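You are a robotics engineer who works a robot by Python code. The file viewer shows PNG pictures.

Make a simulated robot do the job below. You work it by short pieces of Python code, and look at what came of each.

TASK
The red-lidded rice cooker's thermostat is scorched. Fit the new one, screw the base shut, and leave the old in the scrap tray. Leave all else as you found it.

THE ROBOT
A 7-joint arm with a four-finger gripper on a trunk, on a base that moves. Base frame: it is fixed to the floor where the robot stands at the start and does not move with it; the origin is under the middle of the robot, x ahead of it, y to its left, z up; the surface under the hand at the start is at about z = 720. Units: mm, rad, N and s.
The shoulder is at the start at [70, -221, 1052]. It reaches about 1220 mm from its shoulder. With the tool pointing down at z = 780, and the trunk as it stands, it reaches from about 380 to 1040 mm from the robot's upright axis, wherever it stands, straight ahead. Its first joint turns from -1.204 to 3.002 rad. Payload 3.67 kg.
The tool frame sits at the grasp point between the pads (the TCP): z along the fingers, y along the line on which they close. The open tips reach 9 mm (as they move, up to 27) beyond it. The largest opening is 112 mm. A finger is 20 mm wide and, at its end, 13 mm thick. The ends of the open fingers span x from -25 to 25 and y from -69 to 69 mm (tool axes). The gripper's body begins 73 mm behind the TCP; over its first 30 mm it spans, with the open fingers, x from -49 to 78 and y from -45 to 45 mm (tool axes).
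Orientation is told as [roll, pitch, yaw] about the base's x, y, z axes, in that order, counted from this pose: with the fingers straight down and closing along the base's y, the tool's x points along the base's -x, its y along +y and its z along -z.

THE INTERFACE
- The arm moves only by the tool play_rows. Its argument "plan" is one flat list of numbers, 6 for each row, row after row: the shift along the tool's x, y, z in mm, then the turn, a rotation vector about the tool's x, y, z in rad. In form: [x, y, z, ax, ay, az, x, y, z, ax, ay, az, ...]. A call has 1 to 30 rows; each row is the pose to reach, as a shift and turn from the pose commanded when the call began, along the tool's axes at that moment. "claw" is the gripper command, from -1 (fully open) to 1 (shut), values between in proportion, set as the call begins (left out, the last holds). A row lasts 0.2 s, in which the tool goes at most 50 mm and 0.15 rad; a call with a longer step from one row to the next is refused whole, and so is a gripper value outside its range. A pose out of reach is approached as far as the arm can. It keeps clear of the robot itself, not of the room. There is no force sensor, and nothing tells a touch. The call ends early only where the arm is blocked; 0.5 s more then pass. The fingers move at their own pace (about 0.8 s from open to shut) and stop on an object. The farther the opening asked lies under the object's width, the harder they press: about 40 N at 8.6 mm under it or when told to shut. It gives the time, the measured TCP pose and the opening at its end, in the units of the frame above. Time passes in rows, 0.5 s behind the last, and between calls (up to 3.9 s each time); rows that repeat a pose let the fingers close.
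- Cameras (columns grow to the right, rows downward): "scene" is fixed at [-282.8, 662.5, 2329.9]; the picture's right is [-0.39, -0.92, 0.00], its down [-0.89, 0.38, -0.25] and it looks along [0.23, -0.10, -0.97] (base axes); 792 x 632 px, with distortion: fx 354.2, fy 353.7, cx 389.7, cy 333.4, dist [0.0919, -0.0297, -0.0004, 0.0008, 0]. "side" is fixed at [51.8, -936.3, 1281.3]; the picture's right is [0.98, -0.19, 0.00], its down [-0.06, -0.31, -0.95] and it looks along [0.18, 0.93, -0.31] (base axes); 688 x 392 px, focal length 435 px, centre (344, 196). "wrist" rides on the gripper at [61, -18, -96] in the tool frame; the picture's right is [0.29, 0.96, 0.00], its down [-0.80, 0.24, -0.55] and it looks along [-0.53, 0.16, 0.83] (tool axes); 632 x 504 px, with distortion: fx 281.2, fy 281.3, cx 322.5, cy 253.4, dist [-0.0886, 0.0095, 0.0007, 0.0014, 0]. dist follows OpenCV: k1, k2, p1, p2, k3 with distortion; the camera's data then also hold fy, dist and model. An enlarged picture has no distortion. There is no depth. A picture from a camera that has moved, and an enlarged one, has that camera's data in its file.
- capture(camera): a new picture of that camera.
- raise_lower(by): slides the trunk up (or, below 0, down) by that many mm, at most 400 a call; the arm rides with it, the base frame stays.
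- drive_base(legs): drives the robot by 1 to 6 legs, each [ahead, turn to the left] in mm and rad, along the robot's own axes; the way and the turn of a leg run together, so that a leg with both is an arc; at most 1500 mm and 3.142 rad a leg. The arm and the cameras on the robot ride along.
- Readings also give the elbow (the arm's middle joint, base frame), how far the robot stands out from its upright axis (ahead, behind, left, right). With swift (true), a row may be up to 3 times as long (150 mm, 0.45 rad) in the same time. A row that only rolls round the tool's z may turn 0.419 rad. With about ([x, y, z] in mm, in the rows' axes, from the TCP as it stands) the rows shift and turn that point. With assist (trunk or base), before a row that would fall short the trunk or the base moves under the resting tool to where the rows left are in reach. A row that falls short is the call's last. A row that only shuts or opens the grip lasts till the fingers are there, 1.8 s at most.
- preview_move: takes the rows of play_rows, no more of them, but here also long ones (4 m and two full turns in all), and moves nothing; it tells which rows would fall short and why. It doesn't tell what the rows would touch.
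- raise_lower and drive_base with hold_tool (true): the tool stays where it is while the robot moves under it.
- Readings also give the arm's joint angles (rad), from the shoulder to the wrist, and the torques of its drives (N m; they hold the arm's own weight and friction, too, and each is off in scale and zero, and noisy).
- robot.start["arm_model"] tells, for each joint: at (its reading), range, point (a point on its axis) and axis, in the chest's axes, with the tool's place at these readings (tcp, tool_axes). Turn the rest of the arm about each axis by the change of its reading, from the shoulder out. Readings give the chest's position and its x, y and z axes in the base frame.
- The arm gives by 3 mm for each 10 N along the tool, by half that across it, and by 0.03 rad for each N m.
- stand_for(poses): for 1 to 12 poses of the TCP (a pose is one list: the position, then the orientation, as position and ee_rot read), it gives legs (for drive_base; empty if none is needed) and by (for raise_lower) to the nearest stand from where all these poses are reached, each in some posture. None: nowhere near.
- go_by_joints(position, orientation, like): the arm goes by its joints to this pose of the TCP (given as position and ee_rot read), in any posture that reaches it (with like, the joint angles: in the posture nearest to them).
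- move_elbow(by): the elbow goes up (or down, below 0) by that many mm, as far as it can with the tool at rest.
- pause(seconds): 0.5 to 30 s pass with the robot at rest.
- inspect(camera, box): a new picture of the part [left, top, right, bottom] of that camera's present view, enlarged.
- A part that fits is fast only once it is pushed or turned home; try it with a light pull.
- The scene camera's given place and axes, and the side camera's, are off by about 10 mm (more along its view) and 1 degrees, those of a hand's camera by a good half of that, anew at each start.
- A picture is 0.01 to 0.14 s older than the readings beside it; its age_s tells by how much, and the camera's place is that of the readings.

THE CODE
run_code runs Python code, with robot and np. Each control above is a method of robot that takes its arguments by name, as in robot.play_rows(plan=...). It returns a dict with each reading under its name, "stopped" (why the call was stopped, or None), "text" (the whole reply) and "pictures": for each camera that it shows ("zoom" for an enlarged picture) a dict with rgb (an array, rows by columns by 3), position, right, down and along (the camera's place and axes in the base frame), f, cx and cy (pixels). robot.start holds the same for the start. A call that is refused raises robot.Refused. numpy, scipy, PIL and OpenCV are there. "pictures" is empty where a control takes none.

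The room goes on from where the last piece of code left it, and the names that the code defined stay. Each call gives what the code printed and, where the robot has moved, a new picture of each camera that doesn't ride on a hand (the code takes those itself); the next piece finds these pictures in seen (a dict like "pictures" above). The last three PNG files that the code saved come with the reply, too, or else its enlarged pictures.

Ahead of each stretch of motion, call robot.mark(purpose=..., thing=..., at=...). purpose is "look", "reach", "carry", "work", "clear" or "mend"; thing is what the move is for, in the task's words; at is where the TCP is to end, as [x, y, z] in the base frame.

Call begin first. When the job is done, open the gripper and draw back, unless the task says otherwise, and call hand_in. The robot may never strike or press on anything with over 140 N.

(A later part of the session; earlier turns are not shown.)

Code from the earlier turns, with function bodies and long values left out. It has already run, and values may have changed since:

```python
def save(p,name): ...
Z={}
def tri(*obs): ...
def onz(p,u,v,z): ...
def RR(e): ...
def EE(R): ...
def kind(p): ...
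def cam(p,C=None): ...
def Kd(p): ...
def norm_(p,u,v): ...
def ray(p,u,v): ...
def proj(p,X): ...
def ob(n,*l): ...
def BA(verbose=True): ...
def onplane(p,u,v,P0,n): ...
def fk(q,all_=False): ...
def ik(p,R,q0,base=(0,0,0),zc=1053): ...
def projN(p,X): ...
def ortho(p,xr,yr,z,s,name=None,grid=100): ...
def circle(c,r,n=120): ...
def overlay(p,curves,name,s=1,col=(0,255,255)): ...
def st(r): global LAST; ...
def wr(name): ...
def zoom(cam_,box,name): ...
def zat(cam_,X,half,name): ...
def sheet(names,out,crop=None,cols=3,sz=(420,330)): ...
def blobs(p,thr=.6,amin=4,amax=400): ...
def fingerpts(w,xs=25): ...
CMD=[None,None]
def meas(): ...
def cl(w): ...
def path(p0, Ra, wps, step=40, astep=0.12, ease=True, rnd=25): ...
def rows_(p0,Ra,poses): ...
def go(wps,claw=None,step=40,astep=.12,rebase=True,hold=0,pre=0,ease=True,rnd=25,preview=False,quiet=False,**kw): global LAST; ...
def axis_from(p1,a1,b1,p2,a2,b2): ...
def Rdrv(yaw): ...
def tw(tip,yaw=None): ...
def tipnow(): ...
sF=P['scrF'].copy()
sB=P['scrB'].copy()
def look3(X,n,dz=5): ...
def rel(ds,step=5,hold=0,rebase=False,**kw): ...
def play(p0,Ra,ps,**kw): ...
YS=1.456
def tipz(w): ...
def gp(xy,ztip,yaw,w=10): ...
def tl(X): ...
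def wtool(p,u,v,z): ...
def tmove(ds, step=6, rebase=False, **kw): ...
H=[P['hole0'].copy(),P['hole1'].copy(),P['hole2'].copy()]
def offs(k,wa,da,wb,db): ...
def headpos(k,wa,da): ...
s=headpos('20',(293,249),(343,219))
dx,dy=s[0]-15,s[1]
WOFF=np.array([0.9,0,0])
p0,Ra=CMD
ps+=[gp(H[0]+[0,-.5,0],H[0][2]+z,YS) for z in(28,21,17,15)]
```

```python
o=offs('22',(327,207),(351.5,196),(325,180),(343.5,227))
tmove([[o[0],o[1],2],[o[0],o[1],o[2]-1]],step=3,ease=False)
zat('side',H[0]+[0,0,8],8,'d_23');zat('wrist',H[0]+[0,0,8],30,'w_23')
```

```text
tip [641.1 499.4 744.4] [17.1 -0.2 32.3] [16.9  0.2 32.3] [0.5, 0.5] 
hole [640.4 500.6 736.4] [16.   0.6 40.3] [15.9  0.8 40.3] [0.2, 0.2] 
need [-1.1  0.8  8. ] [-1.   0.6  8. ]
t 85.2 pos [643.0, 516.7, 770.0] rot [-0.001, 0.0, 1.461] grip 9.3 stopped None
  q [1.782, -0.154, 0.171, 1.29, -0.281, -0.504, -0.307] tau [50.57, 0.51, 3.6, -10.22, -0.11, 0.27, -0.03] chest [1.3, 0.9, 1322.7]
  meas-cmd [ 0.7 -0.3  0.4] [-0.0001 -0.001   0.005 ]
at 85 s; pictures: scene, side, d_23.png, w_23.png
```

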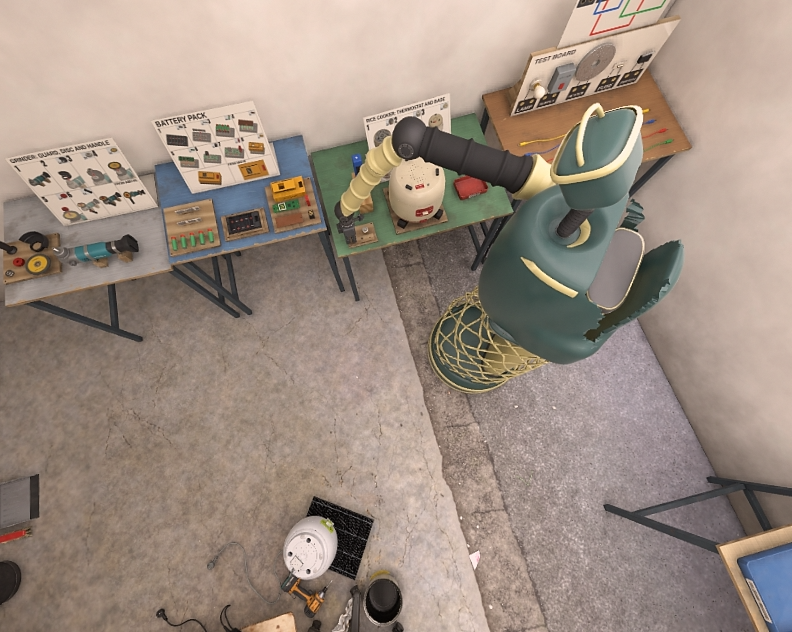

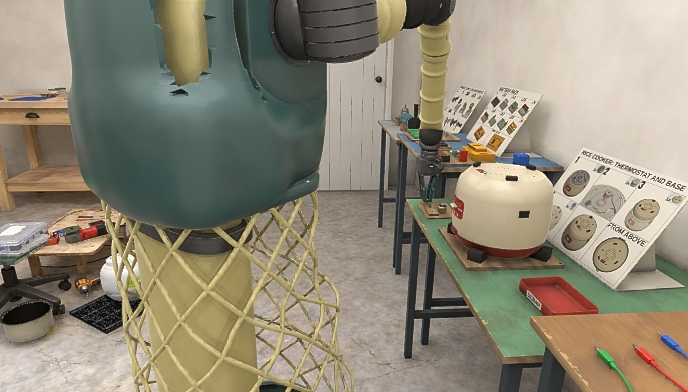

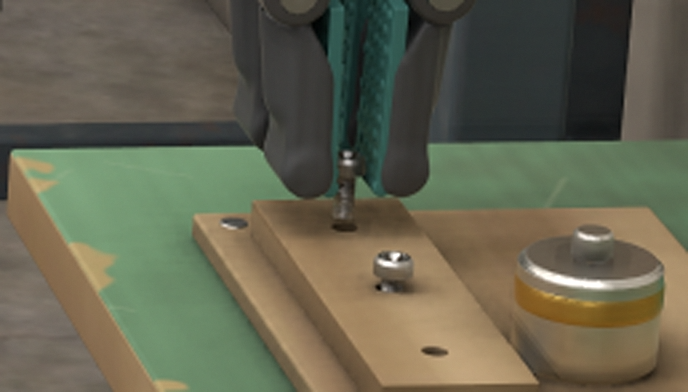

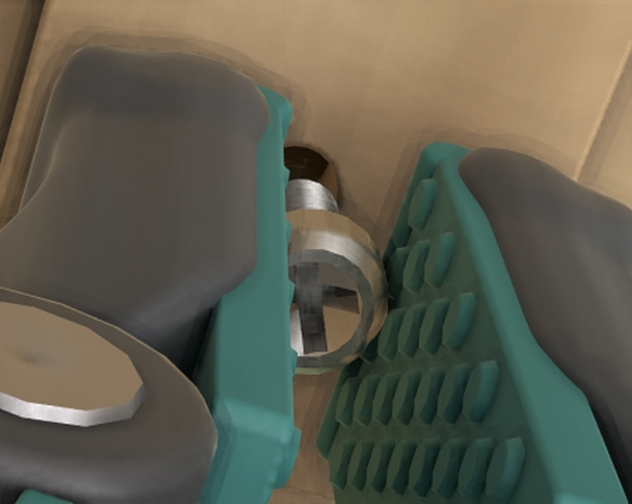

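```python
o=offs('23',(301,217),(343,220),(297,190),(343.5,227))
tmove([[o[0]*.85,o[1]*.85,.8]],step=3,ease=False)
zat('side',H[0]+[0,0,8],8,'d_24');zat('wrist',H[0]+[0,0,8],30,'w_24')
```

```text
tip [641.3 501.6 737.4] [15.2  0.1 32.6] [15.4 -0.3 32.6] [0.4, 0.4] 
hole [641.5 500.6 736. ] [16.2 -0.2 34. ] [16.5 -0.9 34. ] [0.7, 0.7] 
need [ 1.  -0.3  1.4] [ 1.1 -0.6  1.4]
t 85.5 pos [643.2, 516.7, 769.5] rot [-0.001, -0.002, 1.461] grip 9.3 stopped None
  q [1.78, -0.154, 0.171, 1.288, -0.283, -0.504, -0.307] tau [50.58, 0.62, 3.49, -10.65, -0.06, 0.25, -0.03] chest [1.2, 0.8, 1322.7]
  meas-cmd [0.6 0.7 0.7] [ 0.0019 -0.0012  0.005 ]
at 86 s; pictures: scene, side, d_24.png, w_24.png
```

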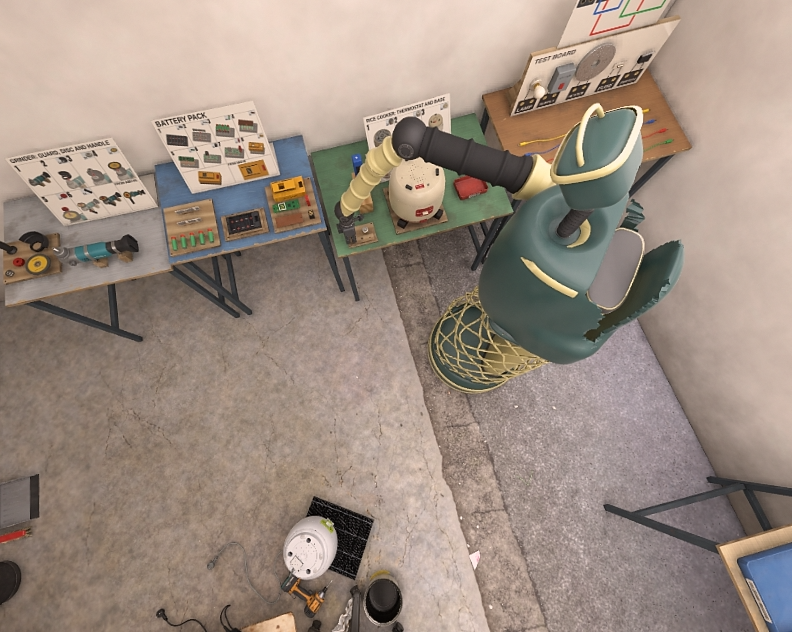

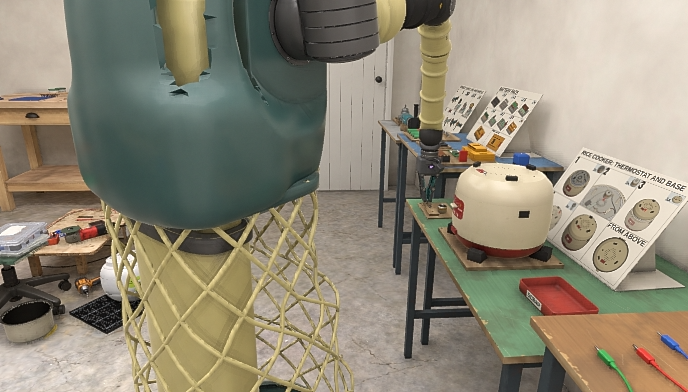

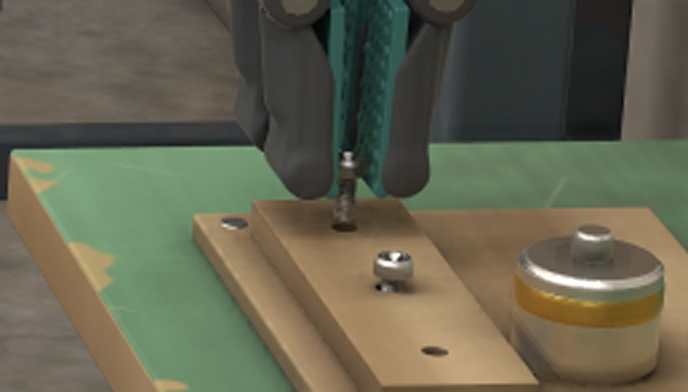

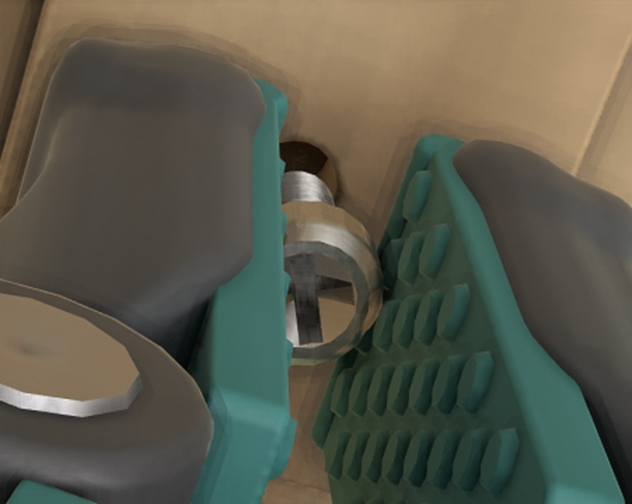

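```python
r=robot.capture(camera='wrist');print({k:v for k,v in r.items() if k!='pictures'},r['pictures']['wrist']['age_s'],r['pictures']['wrist']['position'],Z['w_24']['position'])
zat('side',H[0]+[0,0,8],8,'d_25');zat('wrist',H[0]+[0,0,8],30,'w_25')
```

```text
{'stopped': None, 'text': 'taken', 'taken': ''} 0.108 [654.9 453.6 866.6] [654.9 453.6 866.6]
at 86 s; pictures: d_25.png, w_25.png
```

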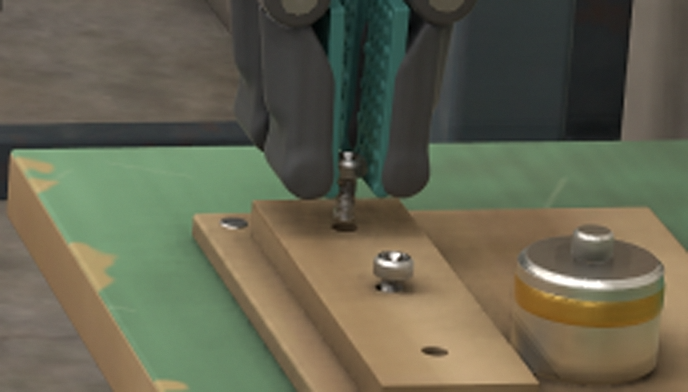

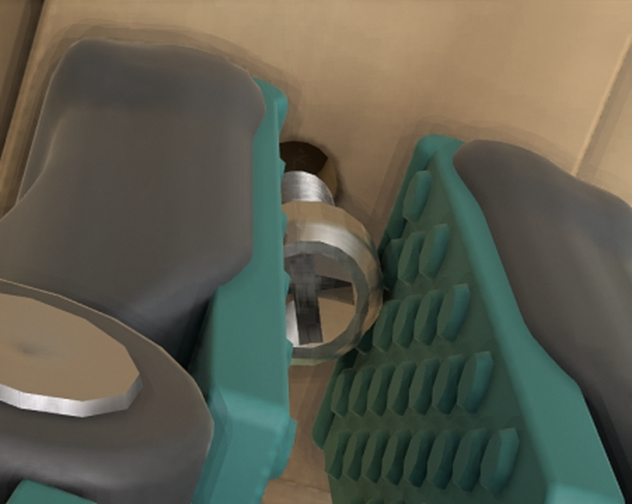

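```python
def settle(): 
    r=robot.pause(seconds=0.5);st(r);print('  meas-cmd',np.round(meas()[0]-CMD[0],1))
settle()
zat('side',H[0]+[0,0,8],8,'d_25');zat('wrist',H[0]+[0,0,8],30,'w_25')
```

```text
t 86.0 pos [643.3, 516.8, 769.6] rot [-0.001, -0.002, 1.461] grip 9.3 stopped None
  q [1.78, -0.154, 0.169, 1.288, -0.283, -0.504, -0.307] tau [50.75, 0.34, 3.49, -10.34, 0.04, 0.21, -0.02] chest [1.2, 0.9, 1322.7]
  meas-cmd [0.7 0.8 0.8]
at 86 s; pictures: scene, side, d_25.png, w_25.png
```

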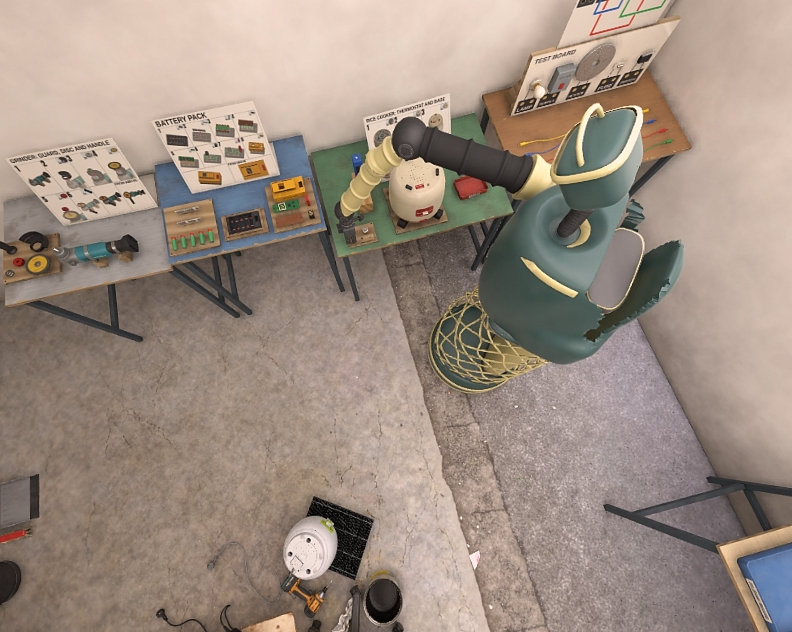

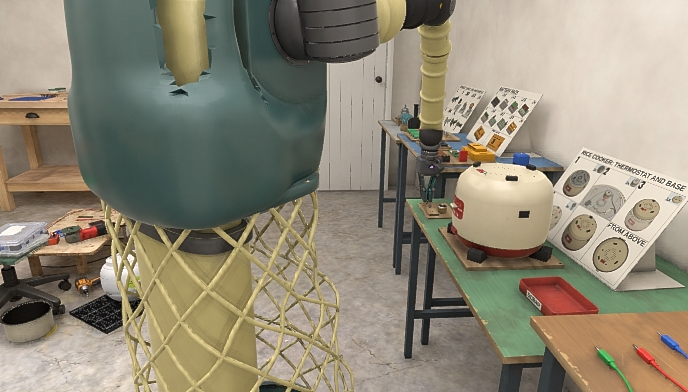

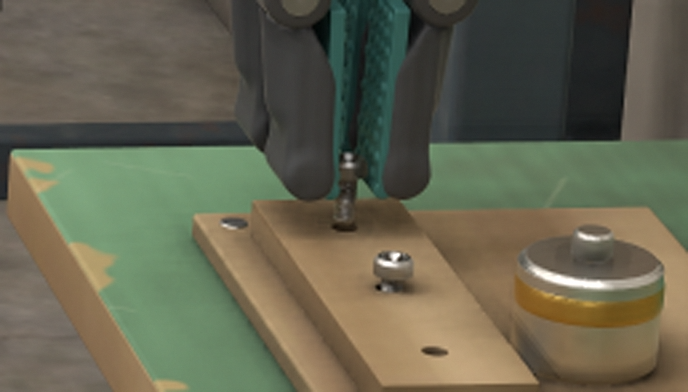

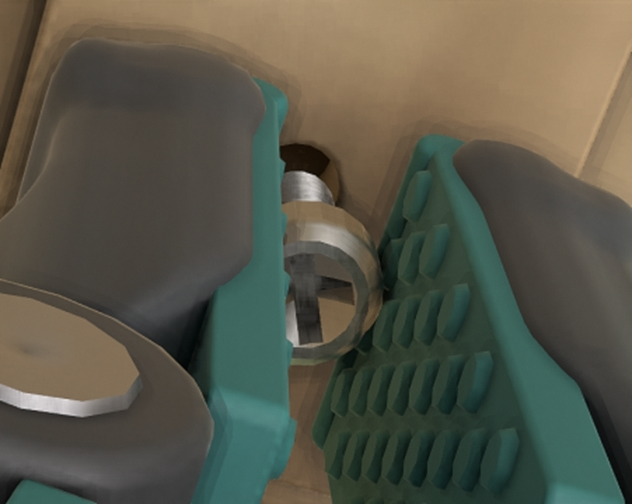

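```python
tmove([[.9,0,0],[.9,0,1.5],[.9,0,7]],step=1.5,ease=False,hold=1)
zat('side',H[0]+[0,0,8],8,'d_26');zat('wrist',H[0]+[0,0,8],30,'w_26')
```

```text
t 87.5 pos [642.2, 515.9, 764.5] rot [-0.001, -0.004, 1.461] grip 9.3 stopped None
  q [1.773, -0.152, 0.168, 1.288, -0.283, -0.496, -0.307] tau [48.39, 1.51, 1.68, -8.6, -0.16, -0.42, 0.0] chest [1.2, 1.0, 1322.7]
  meas-cmd [-0.3  0.8  2.7] [ 0.0039 -0.0014  0.005 ]
at 88 s; pictures: scene, side, d_26.png, w_26.png
```

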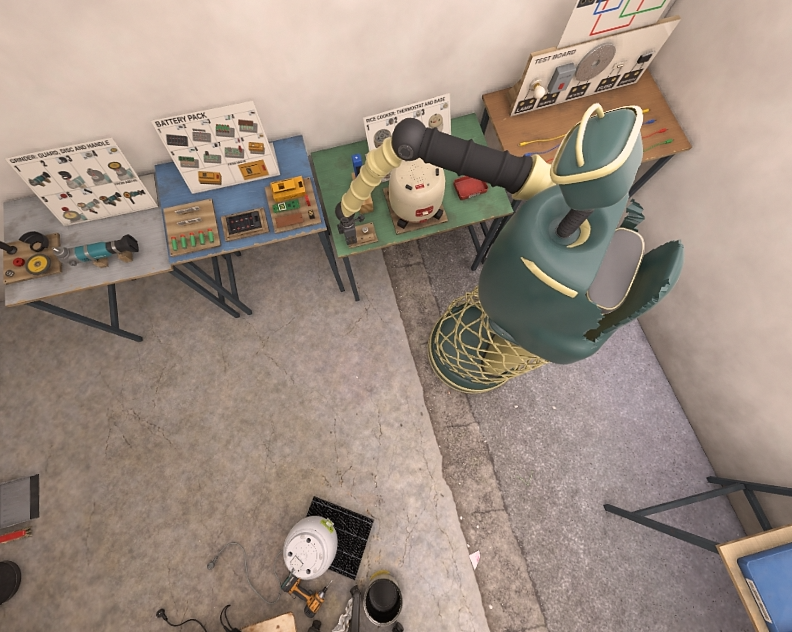

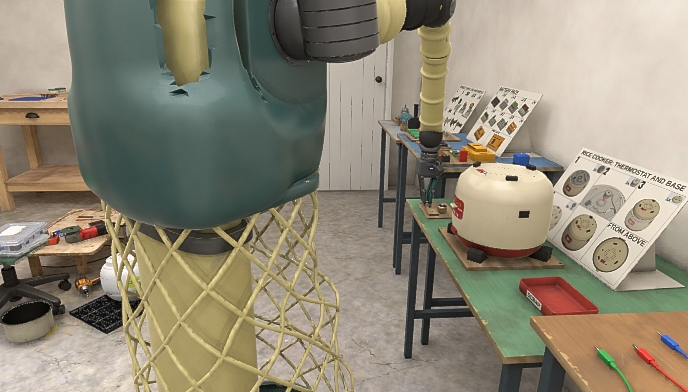

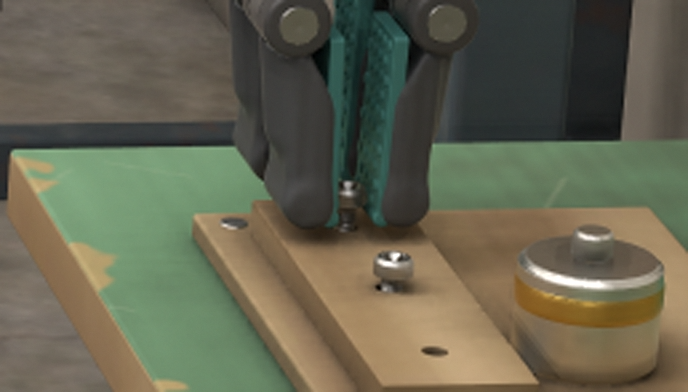

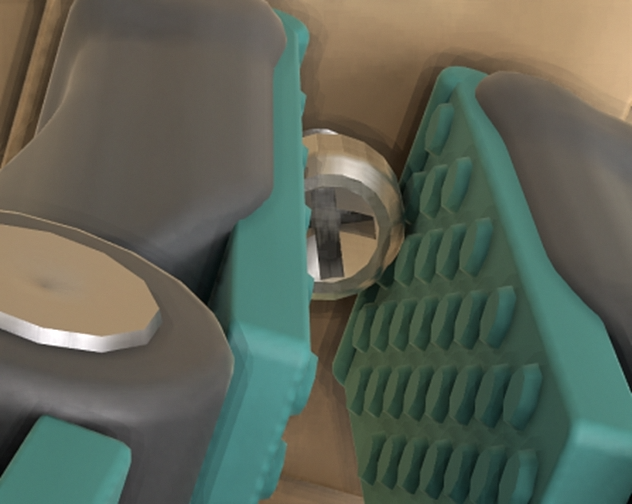

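```python
Y2=np.pi-0.115
robot.mark(purpose='clear',thing='back screw',at=list(CMD[0]+[0,0,30]))
p0,Ra=CMD
ps=[(p0+[0,0,1],Ra)]*2+[(p0+[0,0,z],Ra) for z in(7,19)]
ps+=path(p0+[0,0,19],Ra,[gp([640,485],830,YS+.1),gp([640,345],988,2.2),gp(sF+[0,25,0],988,Y2-.05),gp(sF,976,Y2)],step=45,astep=.135)+[gp(sF,972,Y2)]
print(len(ps))
robot.mark(purpose='reach',thing='front screw',at=list(gp(sF,956.5,Y2)[0]))
play(p0,Ra,ps,claw=cl(20));settle()
zat('side',H[1]+[0,0,5],8,'d_27r');zat('side',sF+[0,0,10],8,'d_27');zat('wrist',sF+[0,0,10],50,'w_27')
```

```text
20
t 92.0 pos [630.3, 123.8, 998.1] rot [-0.004, 0.001, 3.028] grip 19.5 stopped None
  q [2.443, 0.424, 0.009, 2.234, -1.129, -0.36, -1.482] tau [33.46, -13.38, 6.59, -5.53, 0.02, 0.19, -0.03] chest [1.3, 0.7, 1322.7]
  meas-cmd [ 0.1 -0.9  0.4]
t 92.5 pos [630.7, 123.6, 998.5] rot [-0.004, 0.003, 3.026] grip 19.5 stopped None
  q [2.445, 0.426, 0.009, 2.234, -1.127, -0.361, -1.482] tau [32.81, -14.9, 6.83, -5.33, -0.01, 0.18, 0.0] chest [1.2, 0.5, 1322.7]
  meas-cmd [ 0.5 -1.1  0.8]
at 92 s; pictures: scene, side, d_27r.png, d_27.png, w_27.png
```

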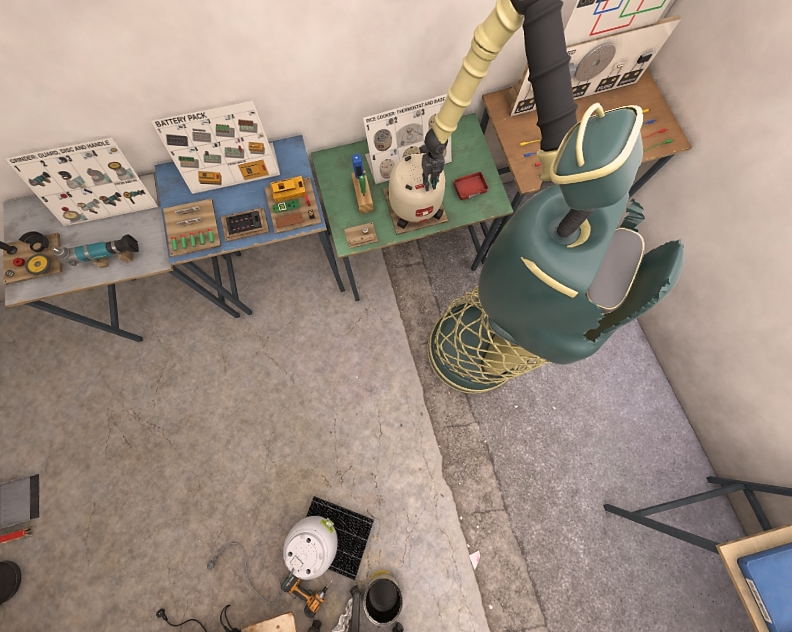

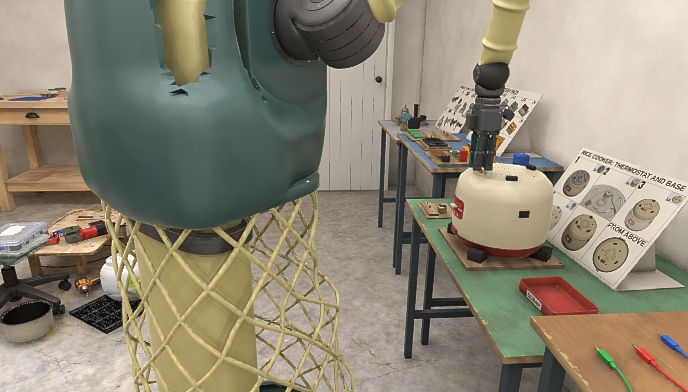

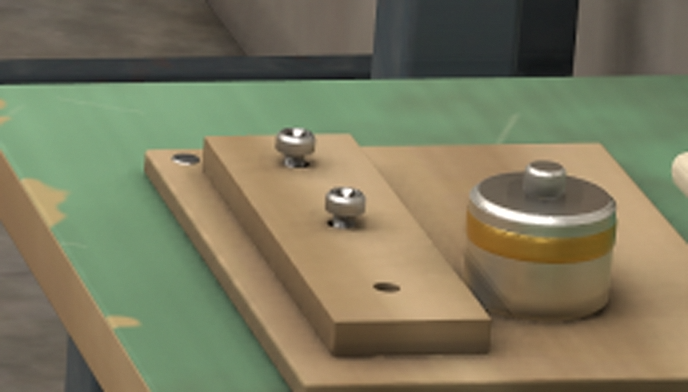

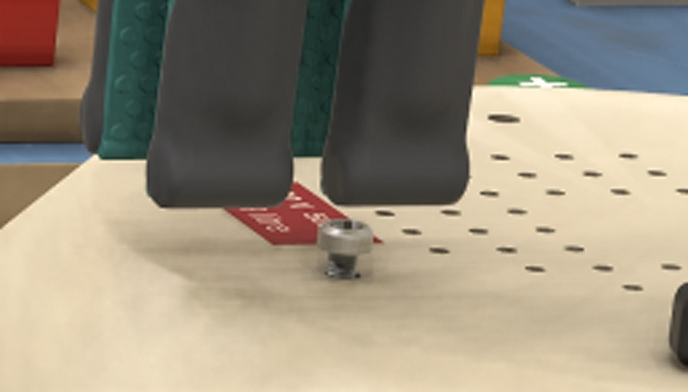

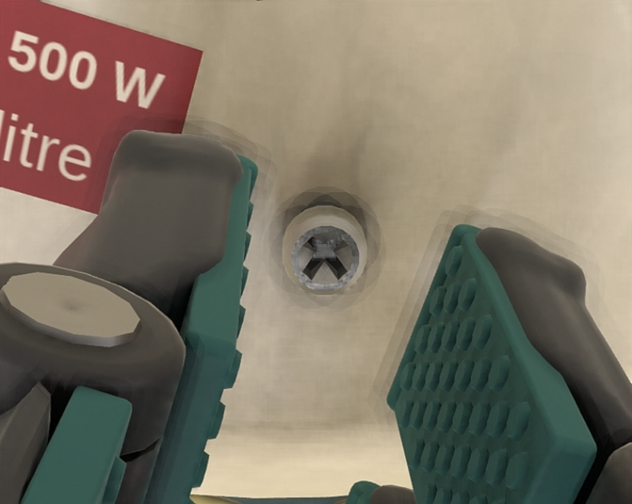

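```python
s=headpos('27',(325,258),(345,225))
dx,dy=s[0]-15,s[1]
tmove([[dx,dy,4],[dx,dy,s[2]-20.3]],step=6)
tmove([],claw=cl(4),hold=1)
zat('side',sF+[0,0,5],8,'d_28');zat('wrist',sF+[0,0,5],50,'w_28')
```

```text
head [644.2 120.9 962.8] [13.6  1.3 35.7] [13.6  0.9 35.7] [1.0, 1.0]
t 93.7 pos [628.2, 123.2, 983.1] rot [-0.004, 0.001, 3.026] grip 19.5 stopped None
  q [2.412, 0.398, -0.003, 2.232, -1.148, -0.316, -1.454] tau [33.29, -12.68, 5.72, -4.9, 0.04, 0.15, -0.04] chest [1.3, 0.6, 1322.7]
  meas-cmd [-0.5 -0.8  0.8] [ 0.0039 -0.0015 -0.0006]
t 94.6 pos [628.0, 123.0, 983.5] rot [-0.005, 0.002, 3.033] grip 9.1 stopped None
  q [2.412, 0.403, 0.0, 2.232, -1.154, -0.321, -1.459] tau [33.43, -13.77, 6.0, -5.01, -0.1, 0.35, 0.01] chest [0.0, -0.6, 1323.8]
  meas-cmd [-0.7 -1.   1.2] [ 0.0047 -0.0025  0.0064]
at 95 s; pictures: scene, side, d_28.png, w_28.png
```

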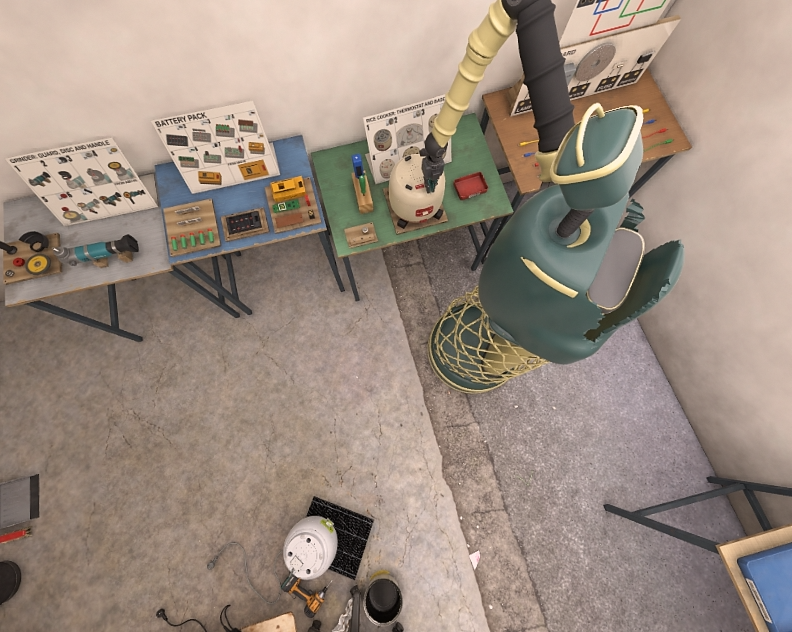

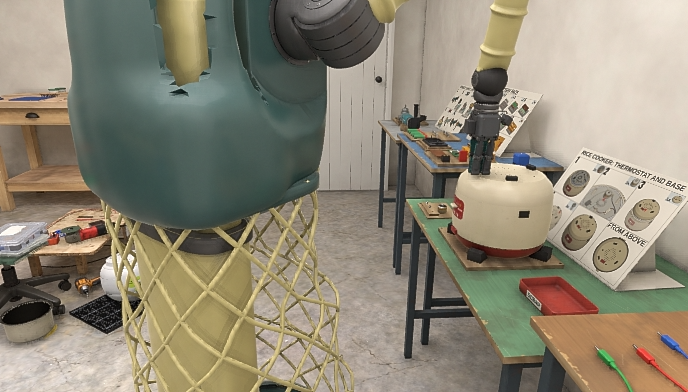

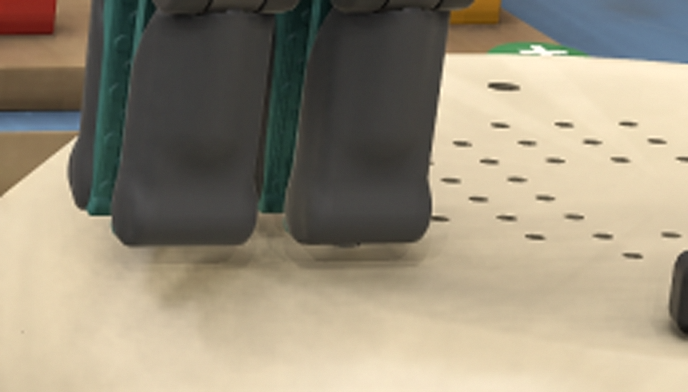

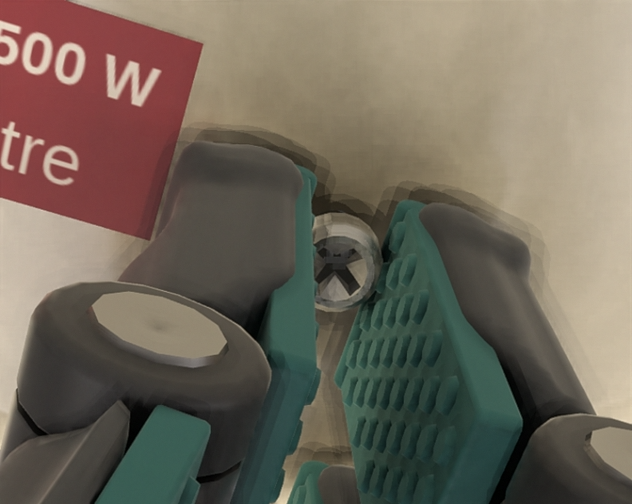

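```python
robot.mark(purpose='carry',thing='front screw to the rack',at=list(gp(H[2],H[2][2]+2,Y2)[0]))
p0,Ra=CMD
ps=[(p0+[0,0,z],Ra) for z in(4,12,26)]
tg=H[2]+[-.8,0.3,0]
ps+=path(p0+[0,0,26],Ra,[gp(sF+[0,25,0],995,Y2),gp([635,330],990,Y2),gp([631,415],860,Y2),gp(tg,775,Y2)],step=45,rnd=20)
ps+=[gp(tg,H[2][2]+z,Y2) for z in(28,20,15,13)]
play(p0,Ra,ps);settle()
zat('side',H[2]+[0,0,8],8,'d_29');zat('scene',H[2]+[0,0,8],8,'s_29');zat('wrist',H[2]+[0,0,12],30,'w_29')
```

```text
t 98.8 pos [617.0, 423.5, 775.4] rot [-0.001, 0.001, 3.024] grip 9.1 stopped None
  q [1.829, 0.066, 0.339, 1.571, -0.932, -0.433, -1.396] tau [47.47, -2.15, 7.74, -7.39, -0.03, 0.32, 0.0] chest [0.0, -0.2, 1324.1]
  meas-cmd [ 1.  -0.7  1. ]
t 99.3 pos [616.5, 423.7, 775.1] rot [-0.001, 0.001, 3.024] grip 9.1 stopped None
  q [1.829, 0.065, 0.339, 1.571, -0.932, -0.433, -1.395] tau [47.79, -0.92, 7.99, -6.75, 0.01, 0.2, -0.01] chest [0.0, -0.3, 1324.1]
  meas-cmd [ 0.5 -0.5  0.7]
at 99 s; pictures: scene, side, d_29.png, s_29.png, w_29.png
```

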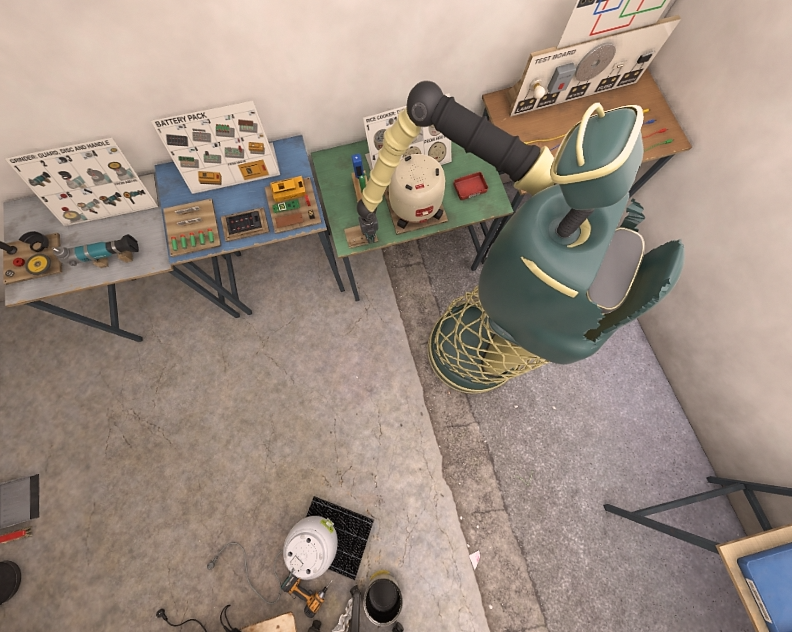

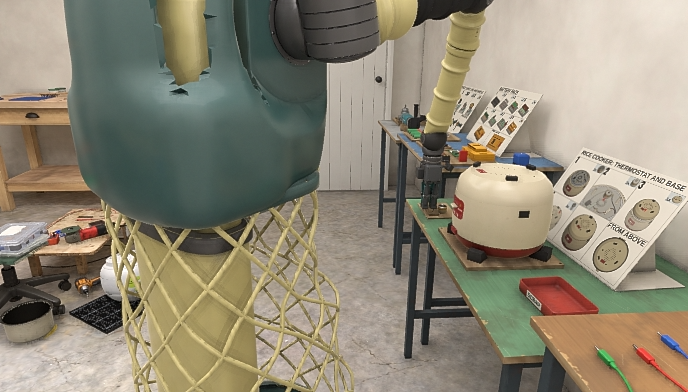

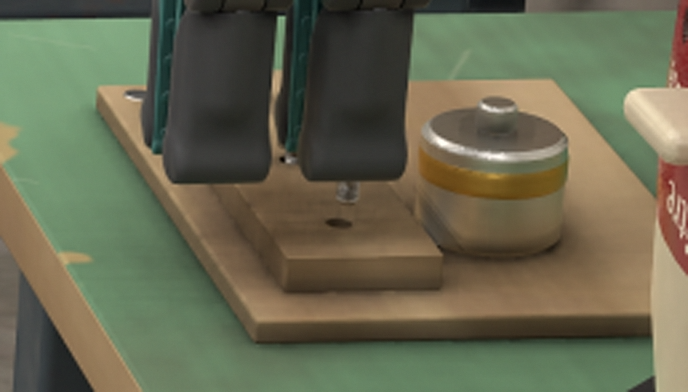

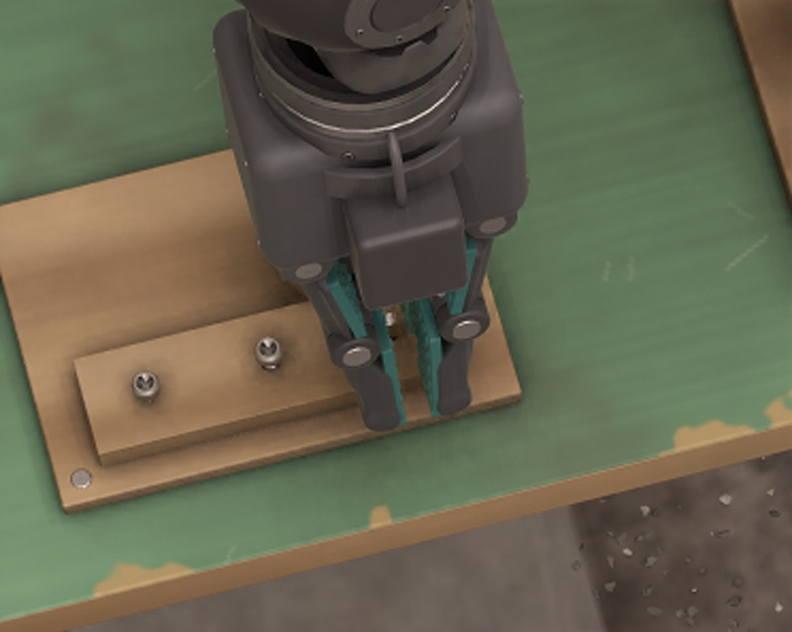

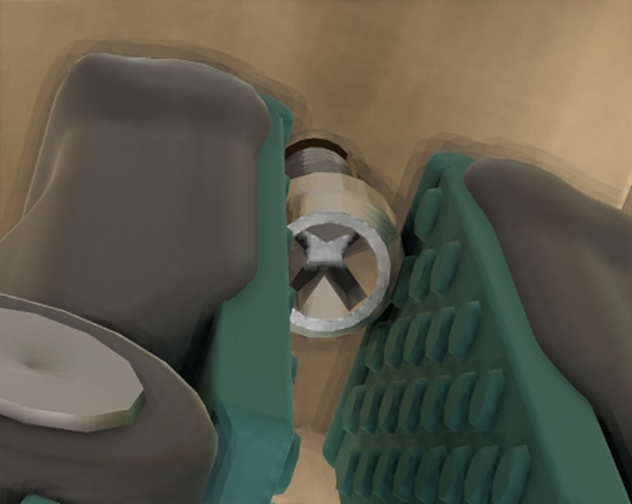

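```python
o=offs('29',(315,184),(347,199),(312,182),(339,222.5))
tmove([[o[0],o[1],1.5],[o[0],o[1],o[2]-1]],step=2.5,ease=False);settle()
zat('side',H[2]+[0,0,8],8,'d_30');zat('wrist',H[2]+[0,0,12],30,'w_30')
```

```text
tip [633.5 422.3 741. ] [17.  -0.6 34.1] [17.1 -0.5 34.1] [0.1, 0.1] 
hole [631.9 421.9 735.7] [15.5  0.  39.4] [15.5  0.1 39.4] [0.1, 0.1] 
need [-1.5  0.6  5.3] [-1.6  0.6  5.3]
t 100.0 pos [614.5, 424.6, 770.7] rot [0.0, 0.001, 3.024] grip 9.1 stopped None
  q [1.822, 0.063, 0.337, 1.567, -0.932, -0.429, -1.393] tau [48.62, -0.76, 7.95, -6.7, -0.02, 0.34, -0.04] chest [0.0, -0.2, 1324.1]
  meas-cmd [0.1 0.8 0.6] [-0.0001 -0.001  -0.0026]
t 100.5 pos [614.7, 424.7, 770.9] rot [-0.001, 0.001, 3.024] grip 9.1 stopped None
  q [1.822, 0.063, 0.335, 1.567, -0.932, -0.429, -1.393] tau [48.34, -1.7, 7.42, -7.14, -0.06, 0.23, -0.01] chest [0.0, -0.2, 1324.1]
  meas-cmd [0.3 0.9 0.8]
at 101 s; pictures: scene, side, d_30.png, w_30.png
```

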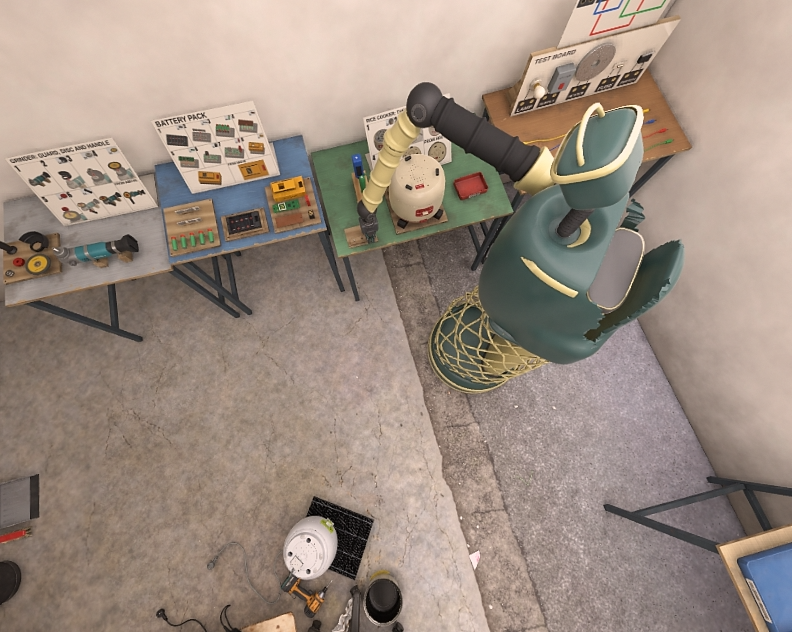

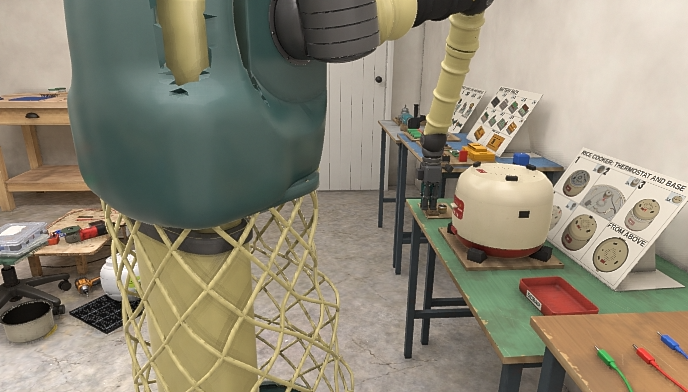

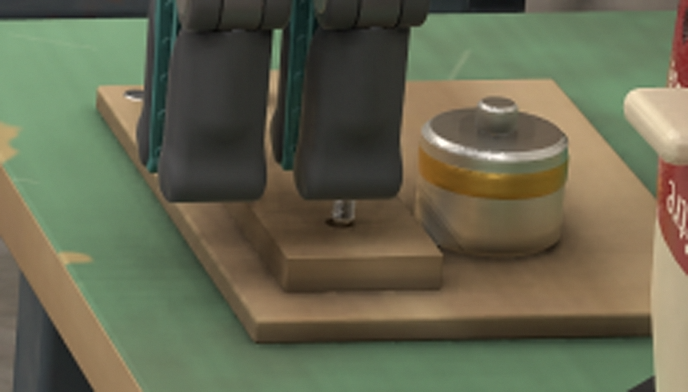

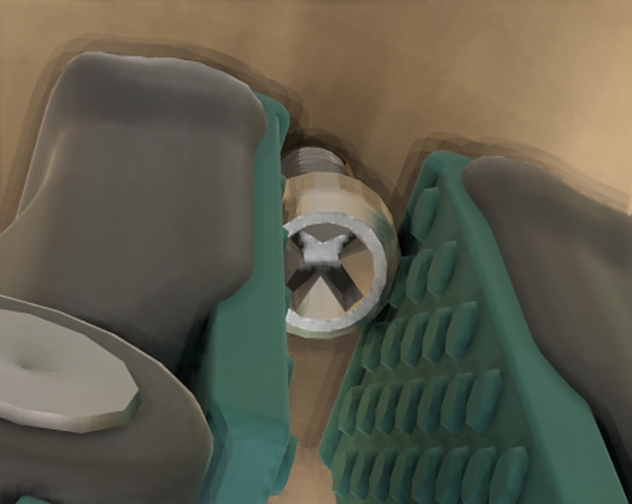

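```python
tmove([[-.7,0.1,0.2],[-.7,.1,1.5],[-.7,.1,7]],step=1.5,ease=False,hold=1)
zat('side',H[2]+[0,0,8],8,'d_31');zat('wrist',H[2]+[0,0,8],30,'w_31');zat('scene',H[2]+[0,0,8],8,'s_31')
```

```text
t 102.0 pos [613.5, 423.2, 765.4] rot [-0.003, 0.003, 3.026] grip 9.1 stopped None
  q [1.815, 0.058, 0.33, 1.566, -0.935, -0.417, -1.388] tau [46.81, -1.14, 6.2, -5.16, 0.01, -0.28, 0.06] chest [0.8, 0.1, 1323.9]
  meas-cmd [-0.2 -0.6  2.3] [ 0.0026 -0.0033 -0.0006]
at 102 s; pictures: scene, side, d_31.png, w_31.png, s_31.png
```

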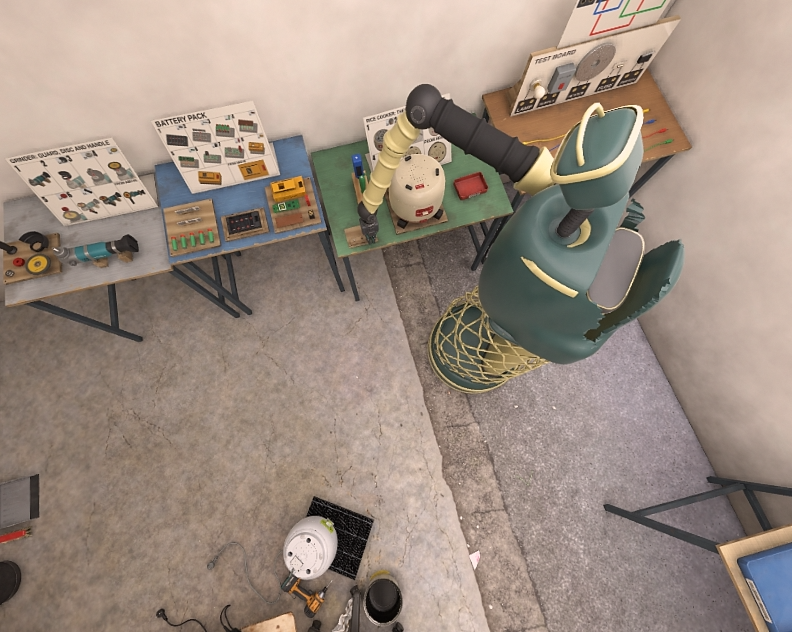

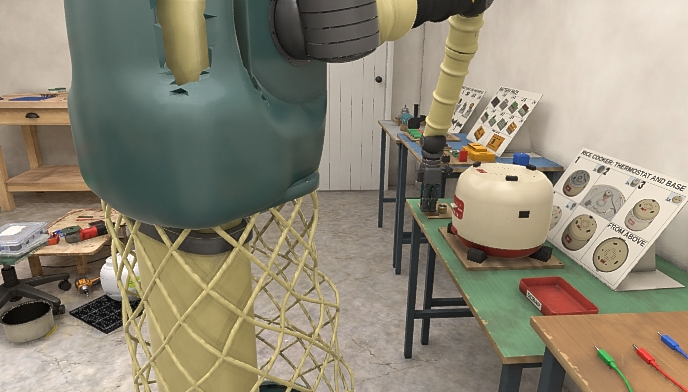

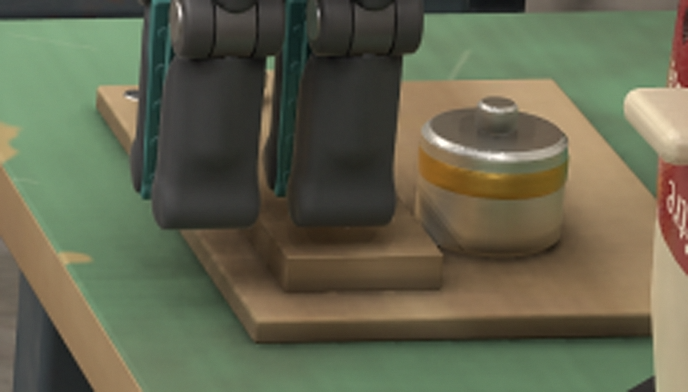

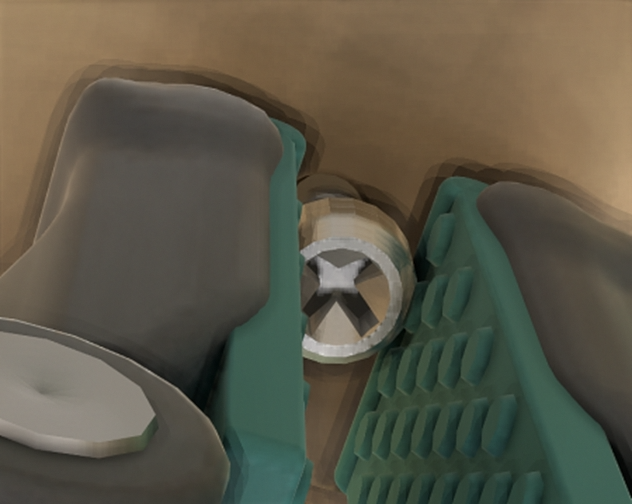

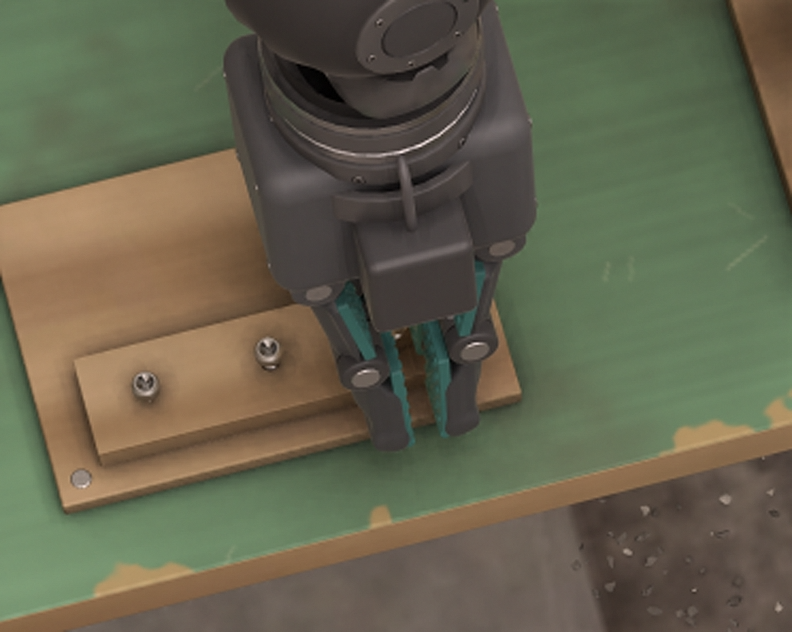

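```python
zat('scene',[686,63,960],8,'s_32');zat('side',[686,63,960],8,'d_32');zat('scene',[705,-160,735],8,'s_32t')
for k in ['s_32']: print(proj(Z[k],[686,63,965]))
```

```text
[391.6 296.2]
at 102 s; pictures: s_32.png, d_32.png, s_32t.png
```

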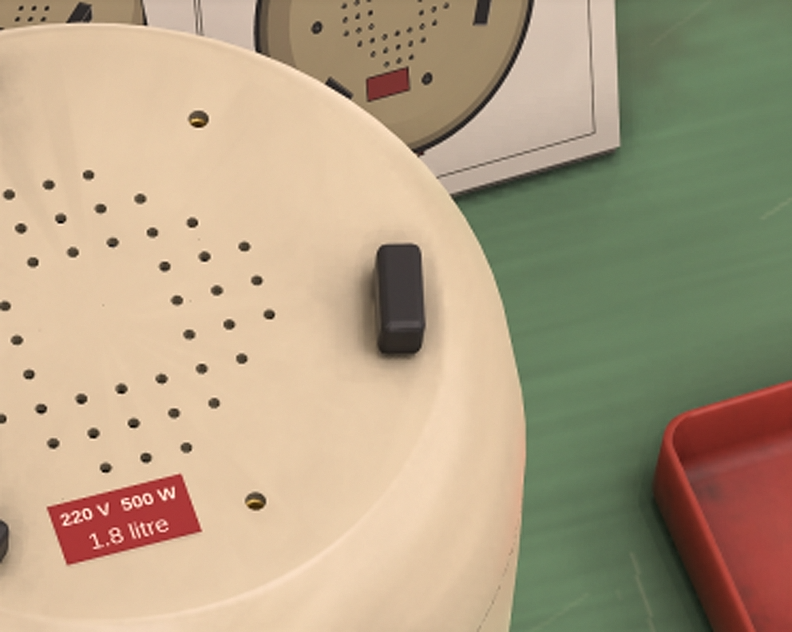

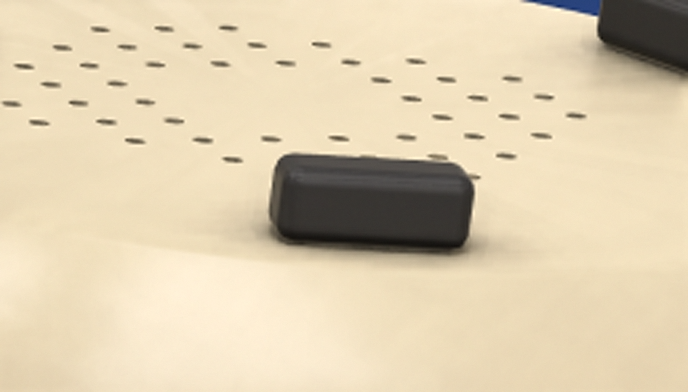

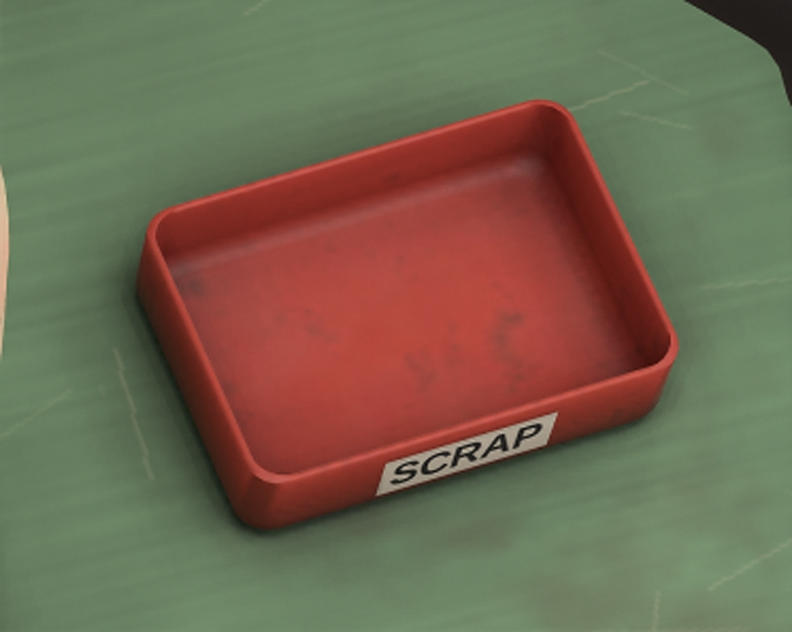

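```python
print('foot top',tri((Z['s_32'],399.5,284),(Z['d_32'],374,164)))
a=onz(Z['s_32'],398,245,965);b=onz(Z['s_32'],401,324,965);print(a,b,np.arctan2(*(a-b)[1::-1]),np.linalg.norm(a-b),np.linalg.norm(onz(Z['s_32'],376,290,963)-onz(Z['s_32'],424,290,963)))
print('holes',onz(Z['s_32'],198,119,953.6),onz(Z['s_32'],255,501,953.6))
print('tray corner',tri((Z['s_32t'],152,215),(Z['d_tray'],299,140)),tri((Z['s_32t'],258,481),(Z['d_tray'],183,148)))
tc=[onz(Z['s_32t'],*uv,751) for uv in[(152,215),(560,101),(677,358),(258,481)]];print(tc,np.mean(tc,0))
print(proj(Z['s_32t'],[656,-83,720]))
for p in [[686,62,980],[686,62,1060],[674,-238,1060],[674,-238,800]]:
    q,e,el=ik(p,RR([0,0,2.77]),np.array([2.4,.5,-.2,2.2,-1,-.35,-1.4]),(0,0,.722),1323);print(p,np.round(q,2),round(e,1),np.round(el))
```

```text
foot top (array([688.1,  59.8, 966. ]), [0.1, 0.1])
[701.   54.4 965. ] [676.5  64.3 965. ] -0.3840200660957094 26.424609741678307 13.630847369111015
holes [770.7  85.5 953.6] [646.2 121.5 953.6]
tray corner (array([756.2, -93.1, 750.4]), [1.6, 1.6]) (array([655.8, -85.3, 747.5]), [0.1, 0.1])
[array([757.7, -93.7, 751. ]), array([ 746.3, -235.3,  751. ]), array([ 643.6, -227.9,  751. ]), array([653.6, -83.6, 751. ])] [ 700.3   -160.125  751.   ]
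[236.4 534.8]
[686, 62, 980] [ 2.45  0.51 -0.12  2.17 -1.04 -0.34 -1.48] 0.0 [ 607. -102. 1647.]
[686, 62, 1060] [ 2.63  0.56 -0.11  2.2  -0.95 -0.52 -1.56] 0.0 [ 567. -166. 1689.]
[674, -238, 1060] [ 2.92  0.59 -0.86  2.27 -0.6  -0.33 -2.45] 0.0 [ 491. -276. 1725.]
[674, -238, 800] [ 2.11  0.7  -0.56  2.07 -1.13  0.2  -1.78] 0.0 [ 689. -154. 1495.]
at 102 s; pictures: none, as the robot has not moved
```

```python
YF=2.757;fR=np.array([688.1,59.8]);cC=np.array([717.5,140.0]);trayC=np.array([700.5,-160.])
dst=fR+trayC-cC;print(dst)
p0,Ra=CMD;Rf=RR([0,0,YF])
ps=[([630,400,1010],Rf),([*fR,1010],Rf),([*fR,981],Rf),([*fR,1050],Rf),([*dst,1050],Rf),([*dst,950],Rf),([*dst,870],Rf),([*dst,799],Rf)]
r=robot.preview_move(plan=rows_(p0,Ra,[(np.array(p,float),R) for p,R in ps]));print(r['text'])
```

```text
[ 671.1 -240.2]
every row is in reach
at 102 s; pictures: scene, side
```

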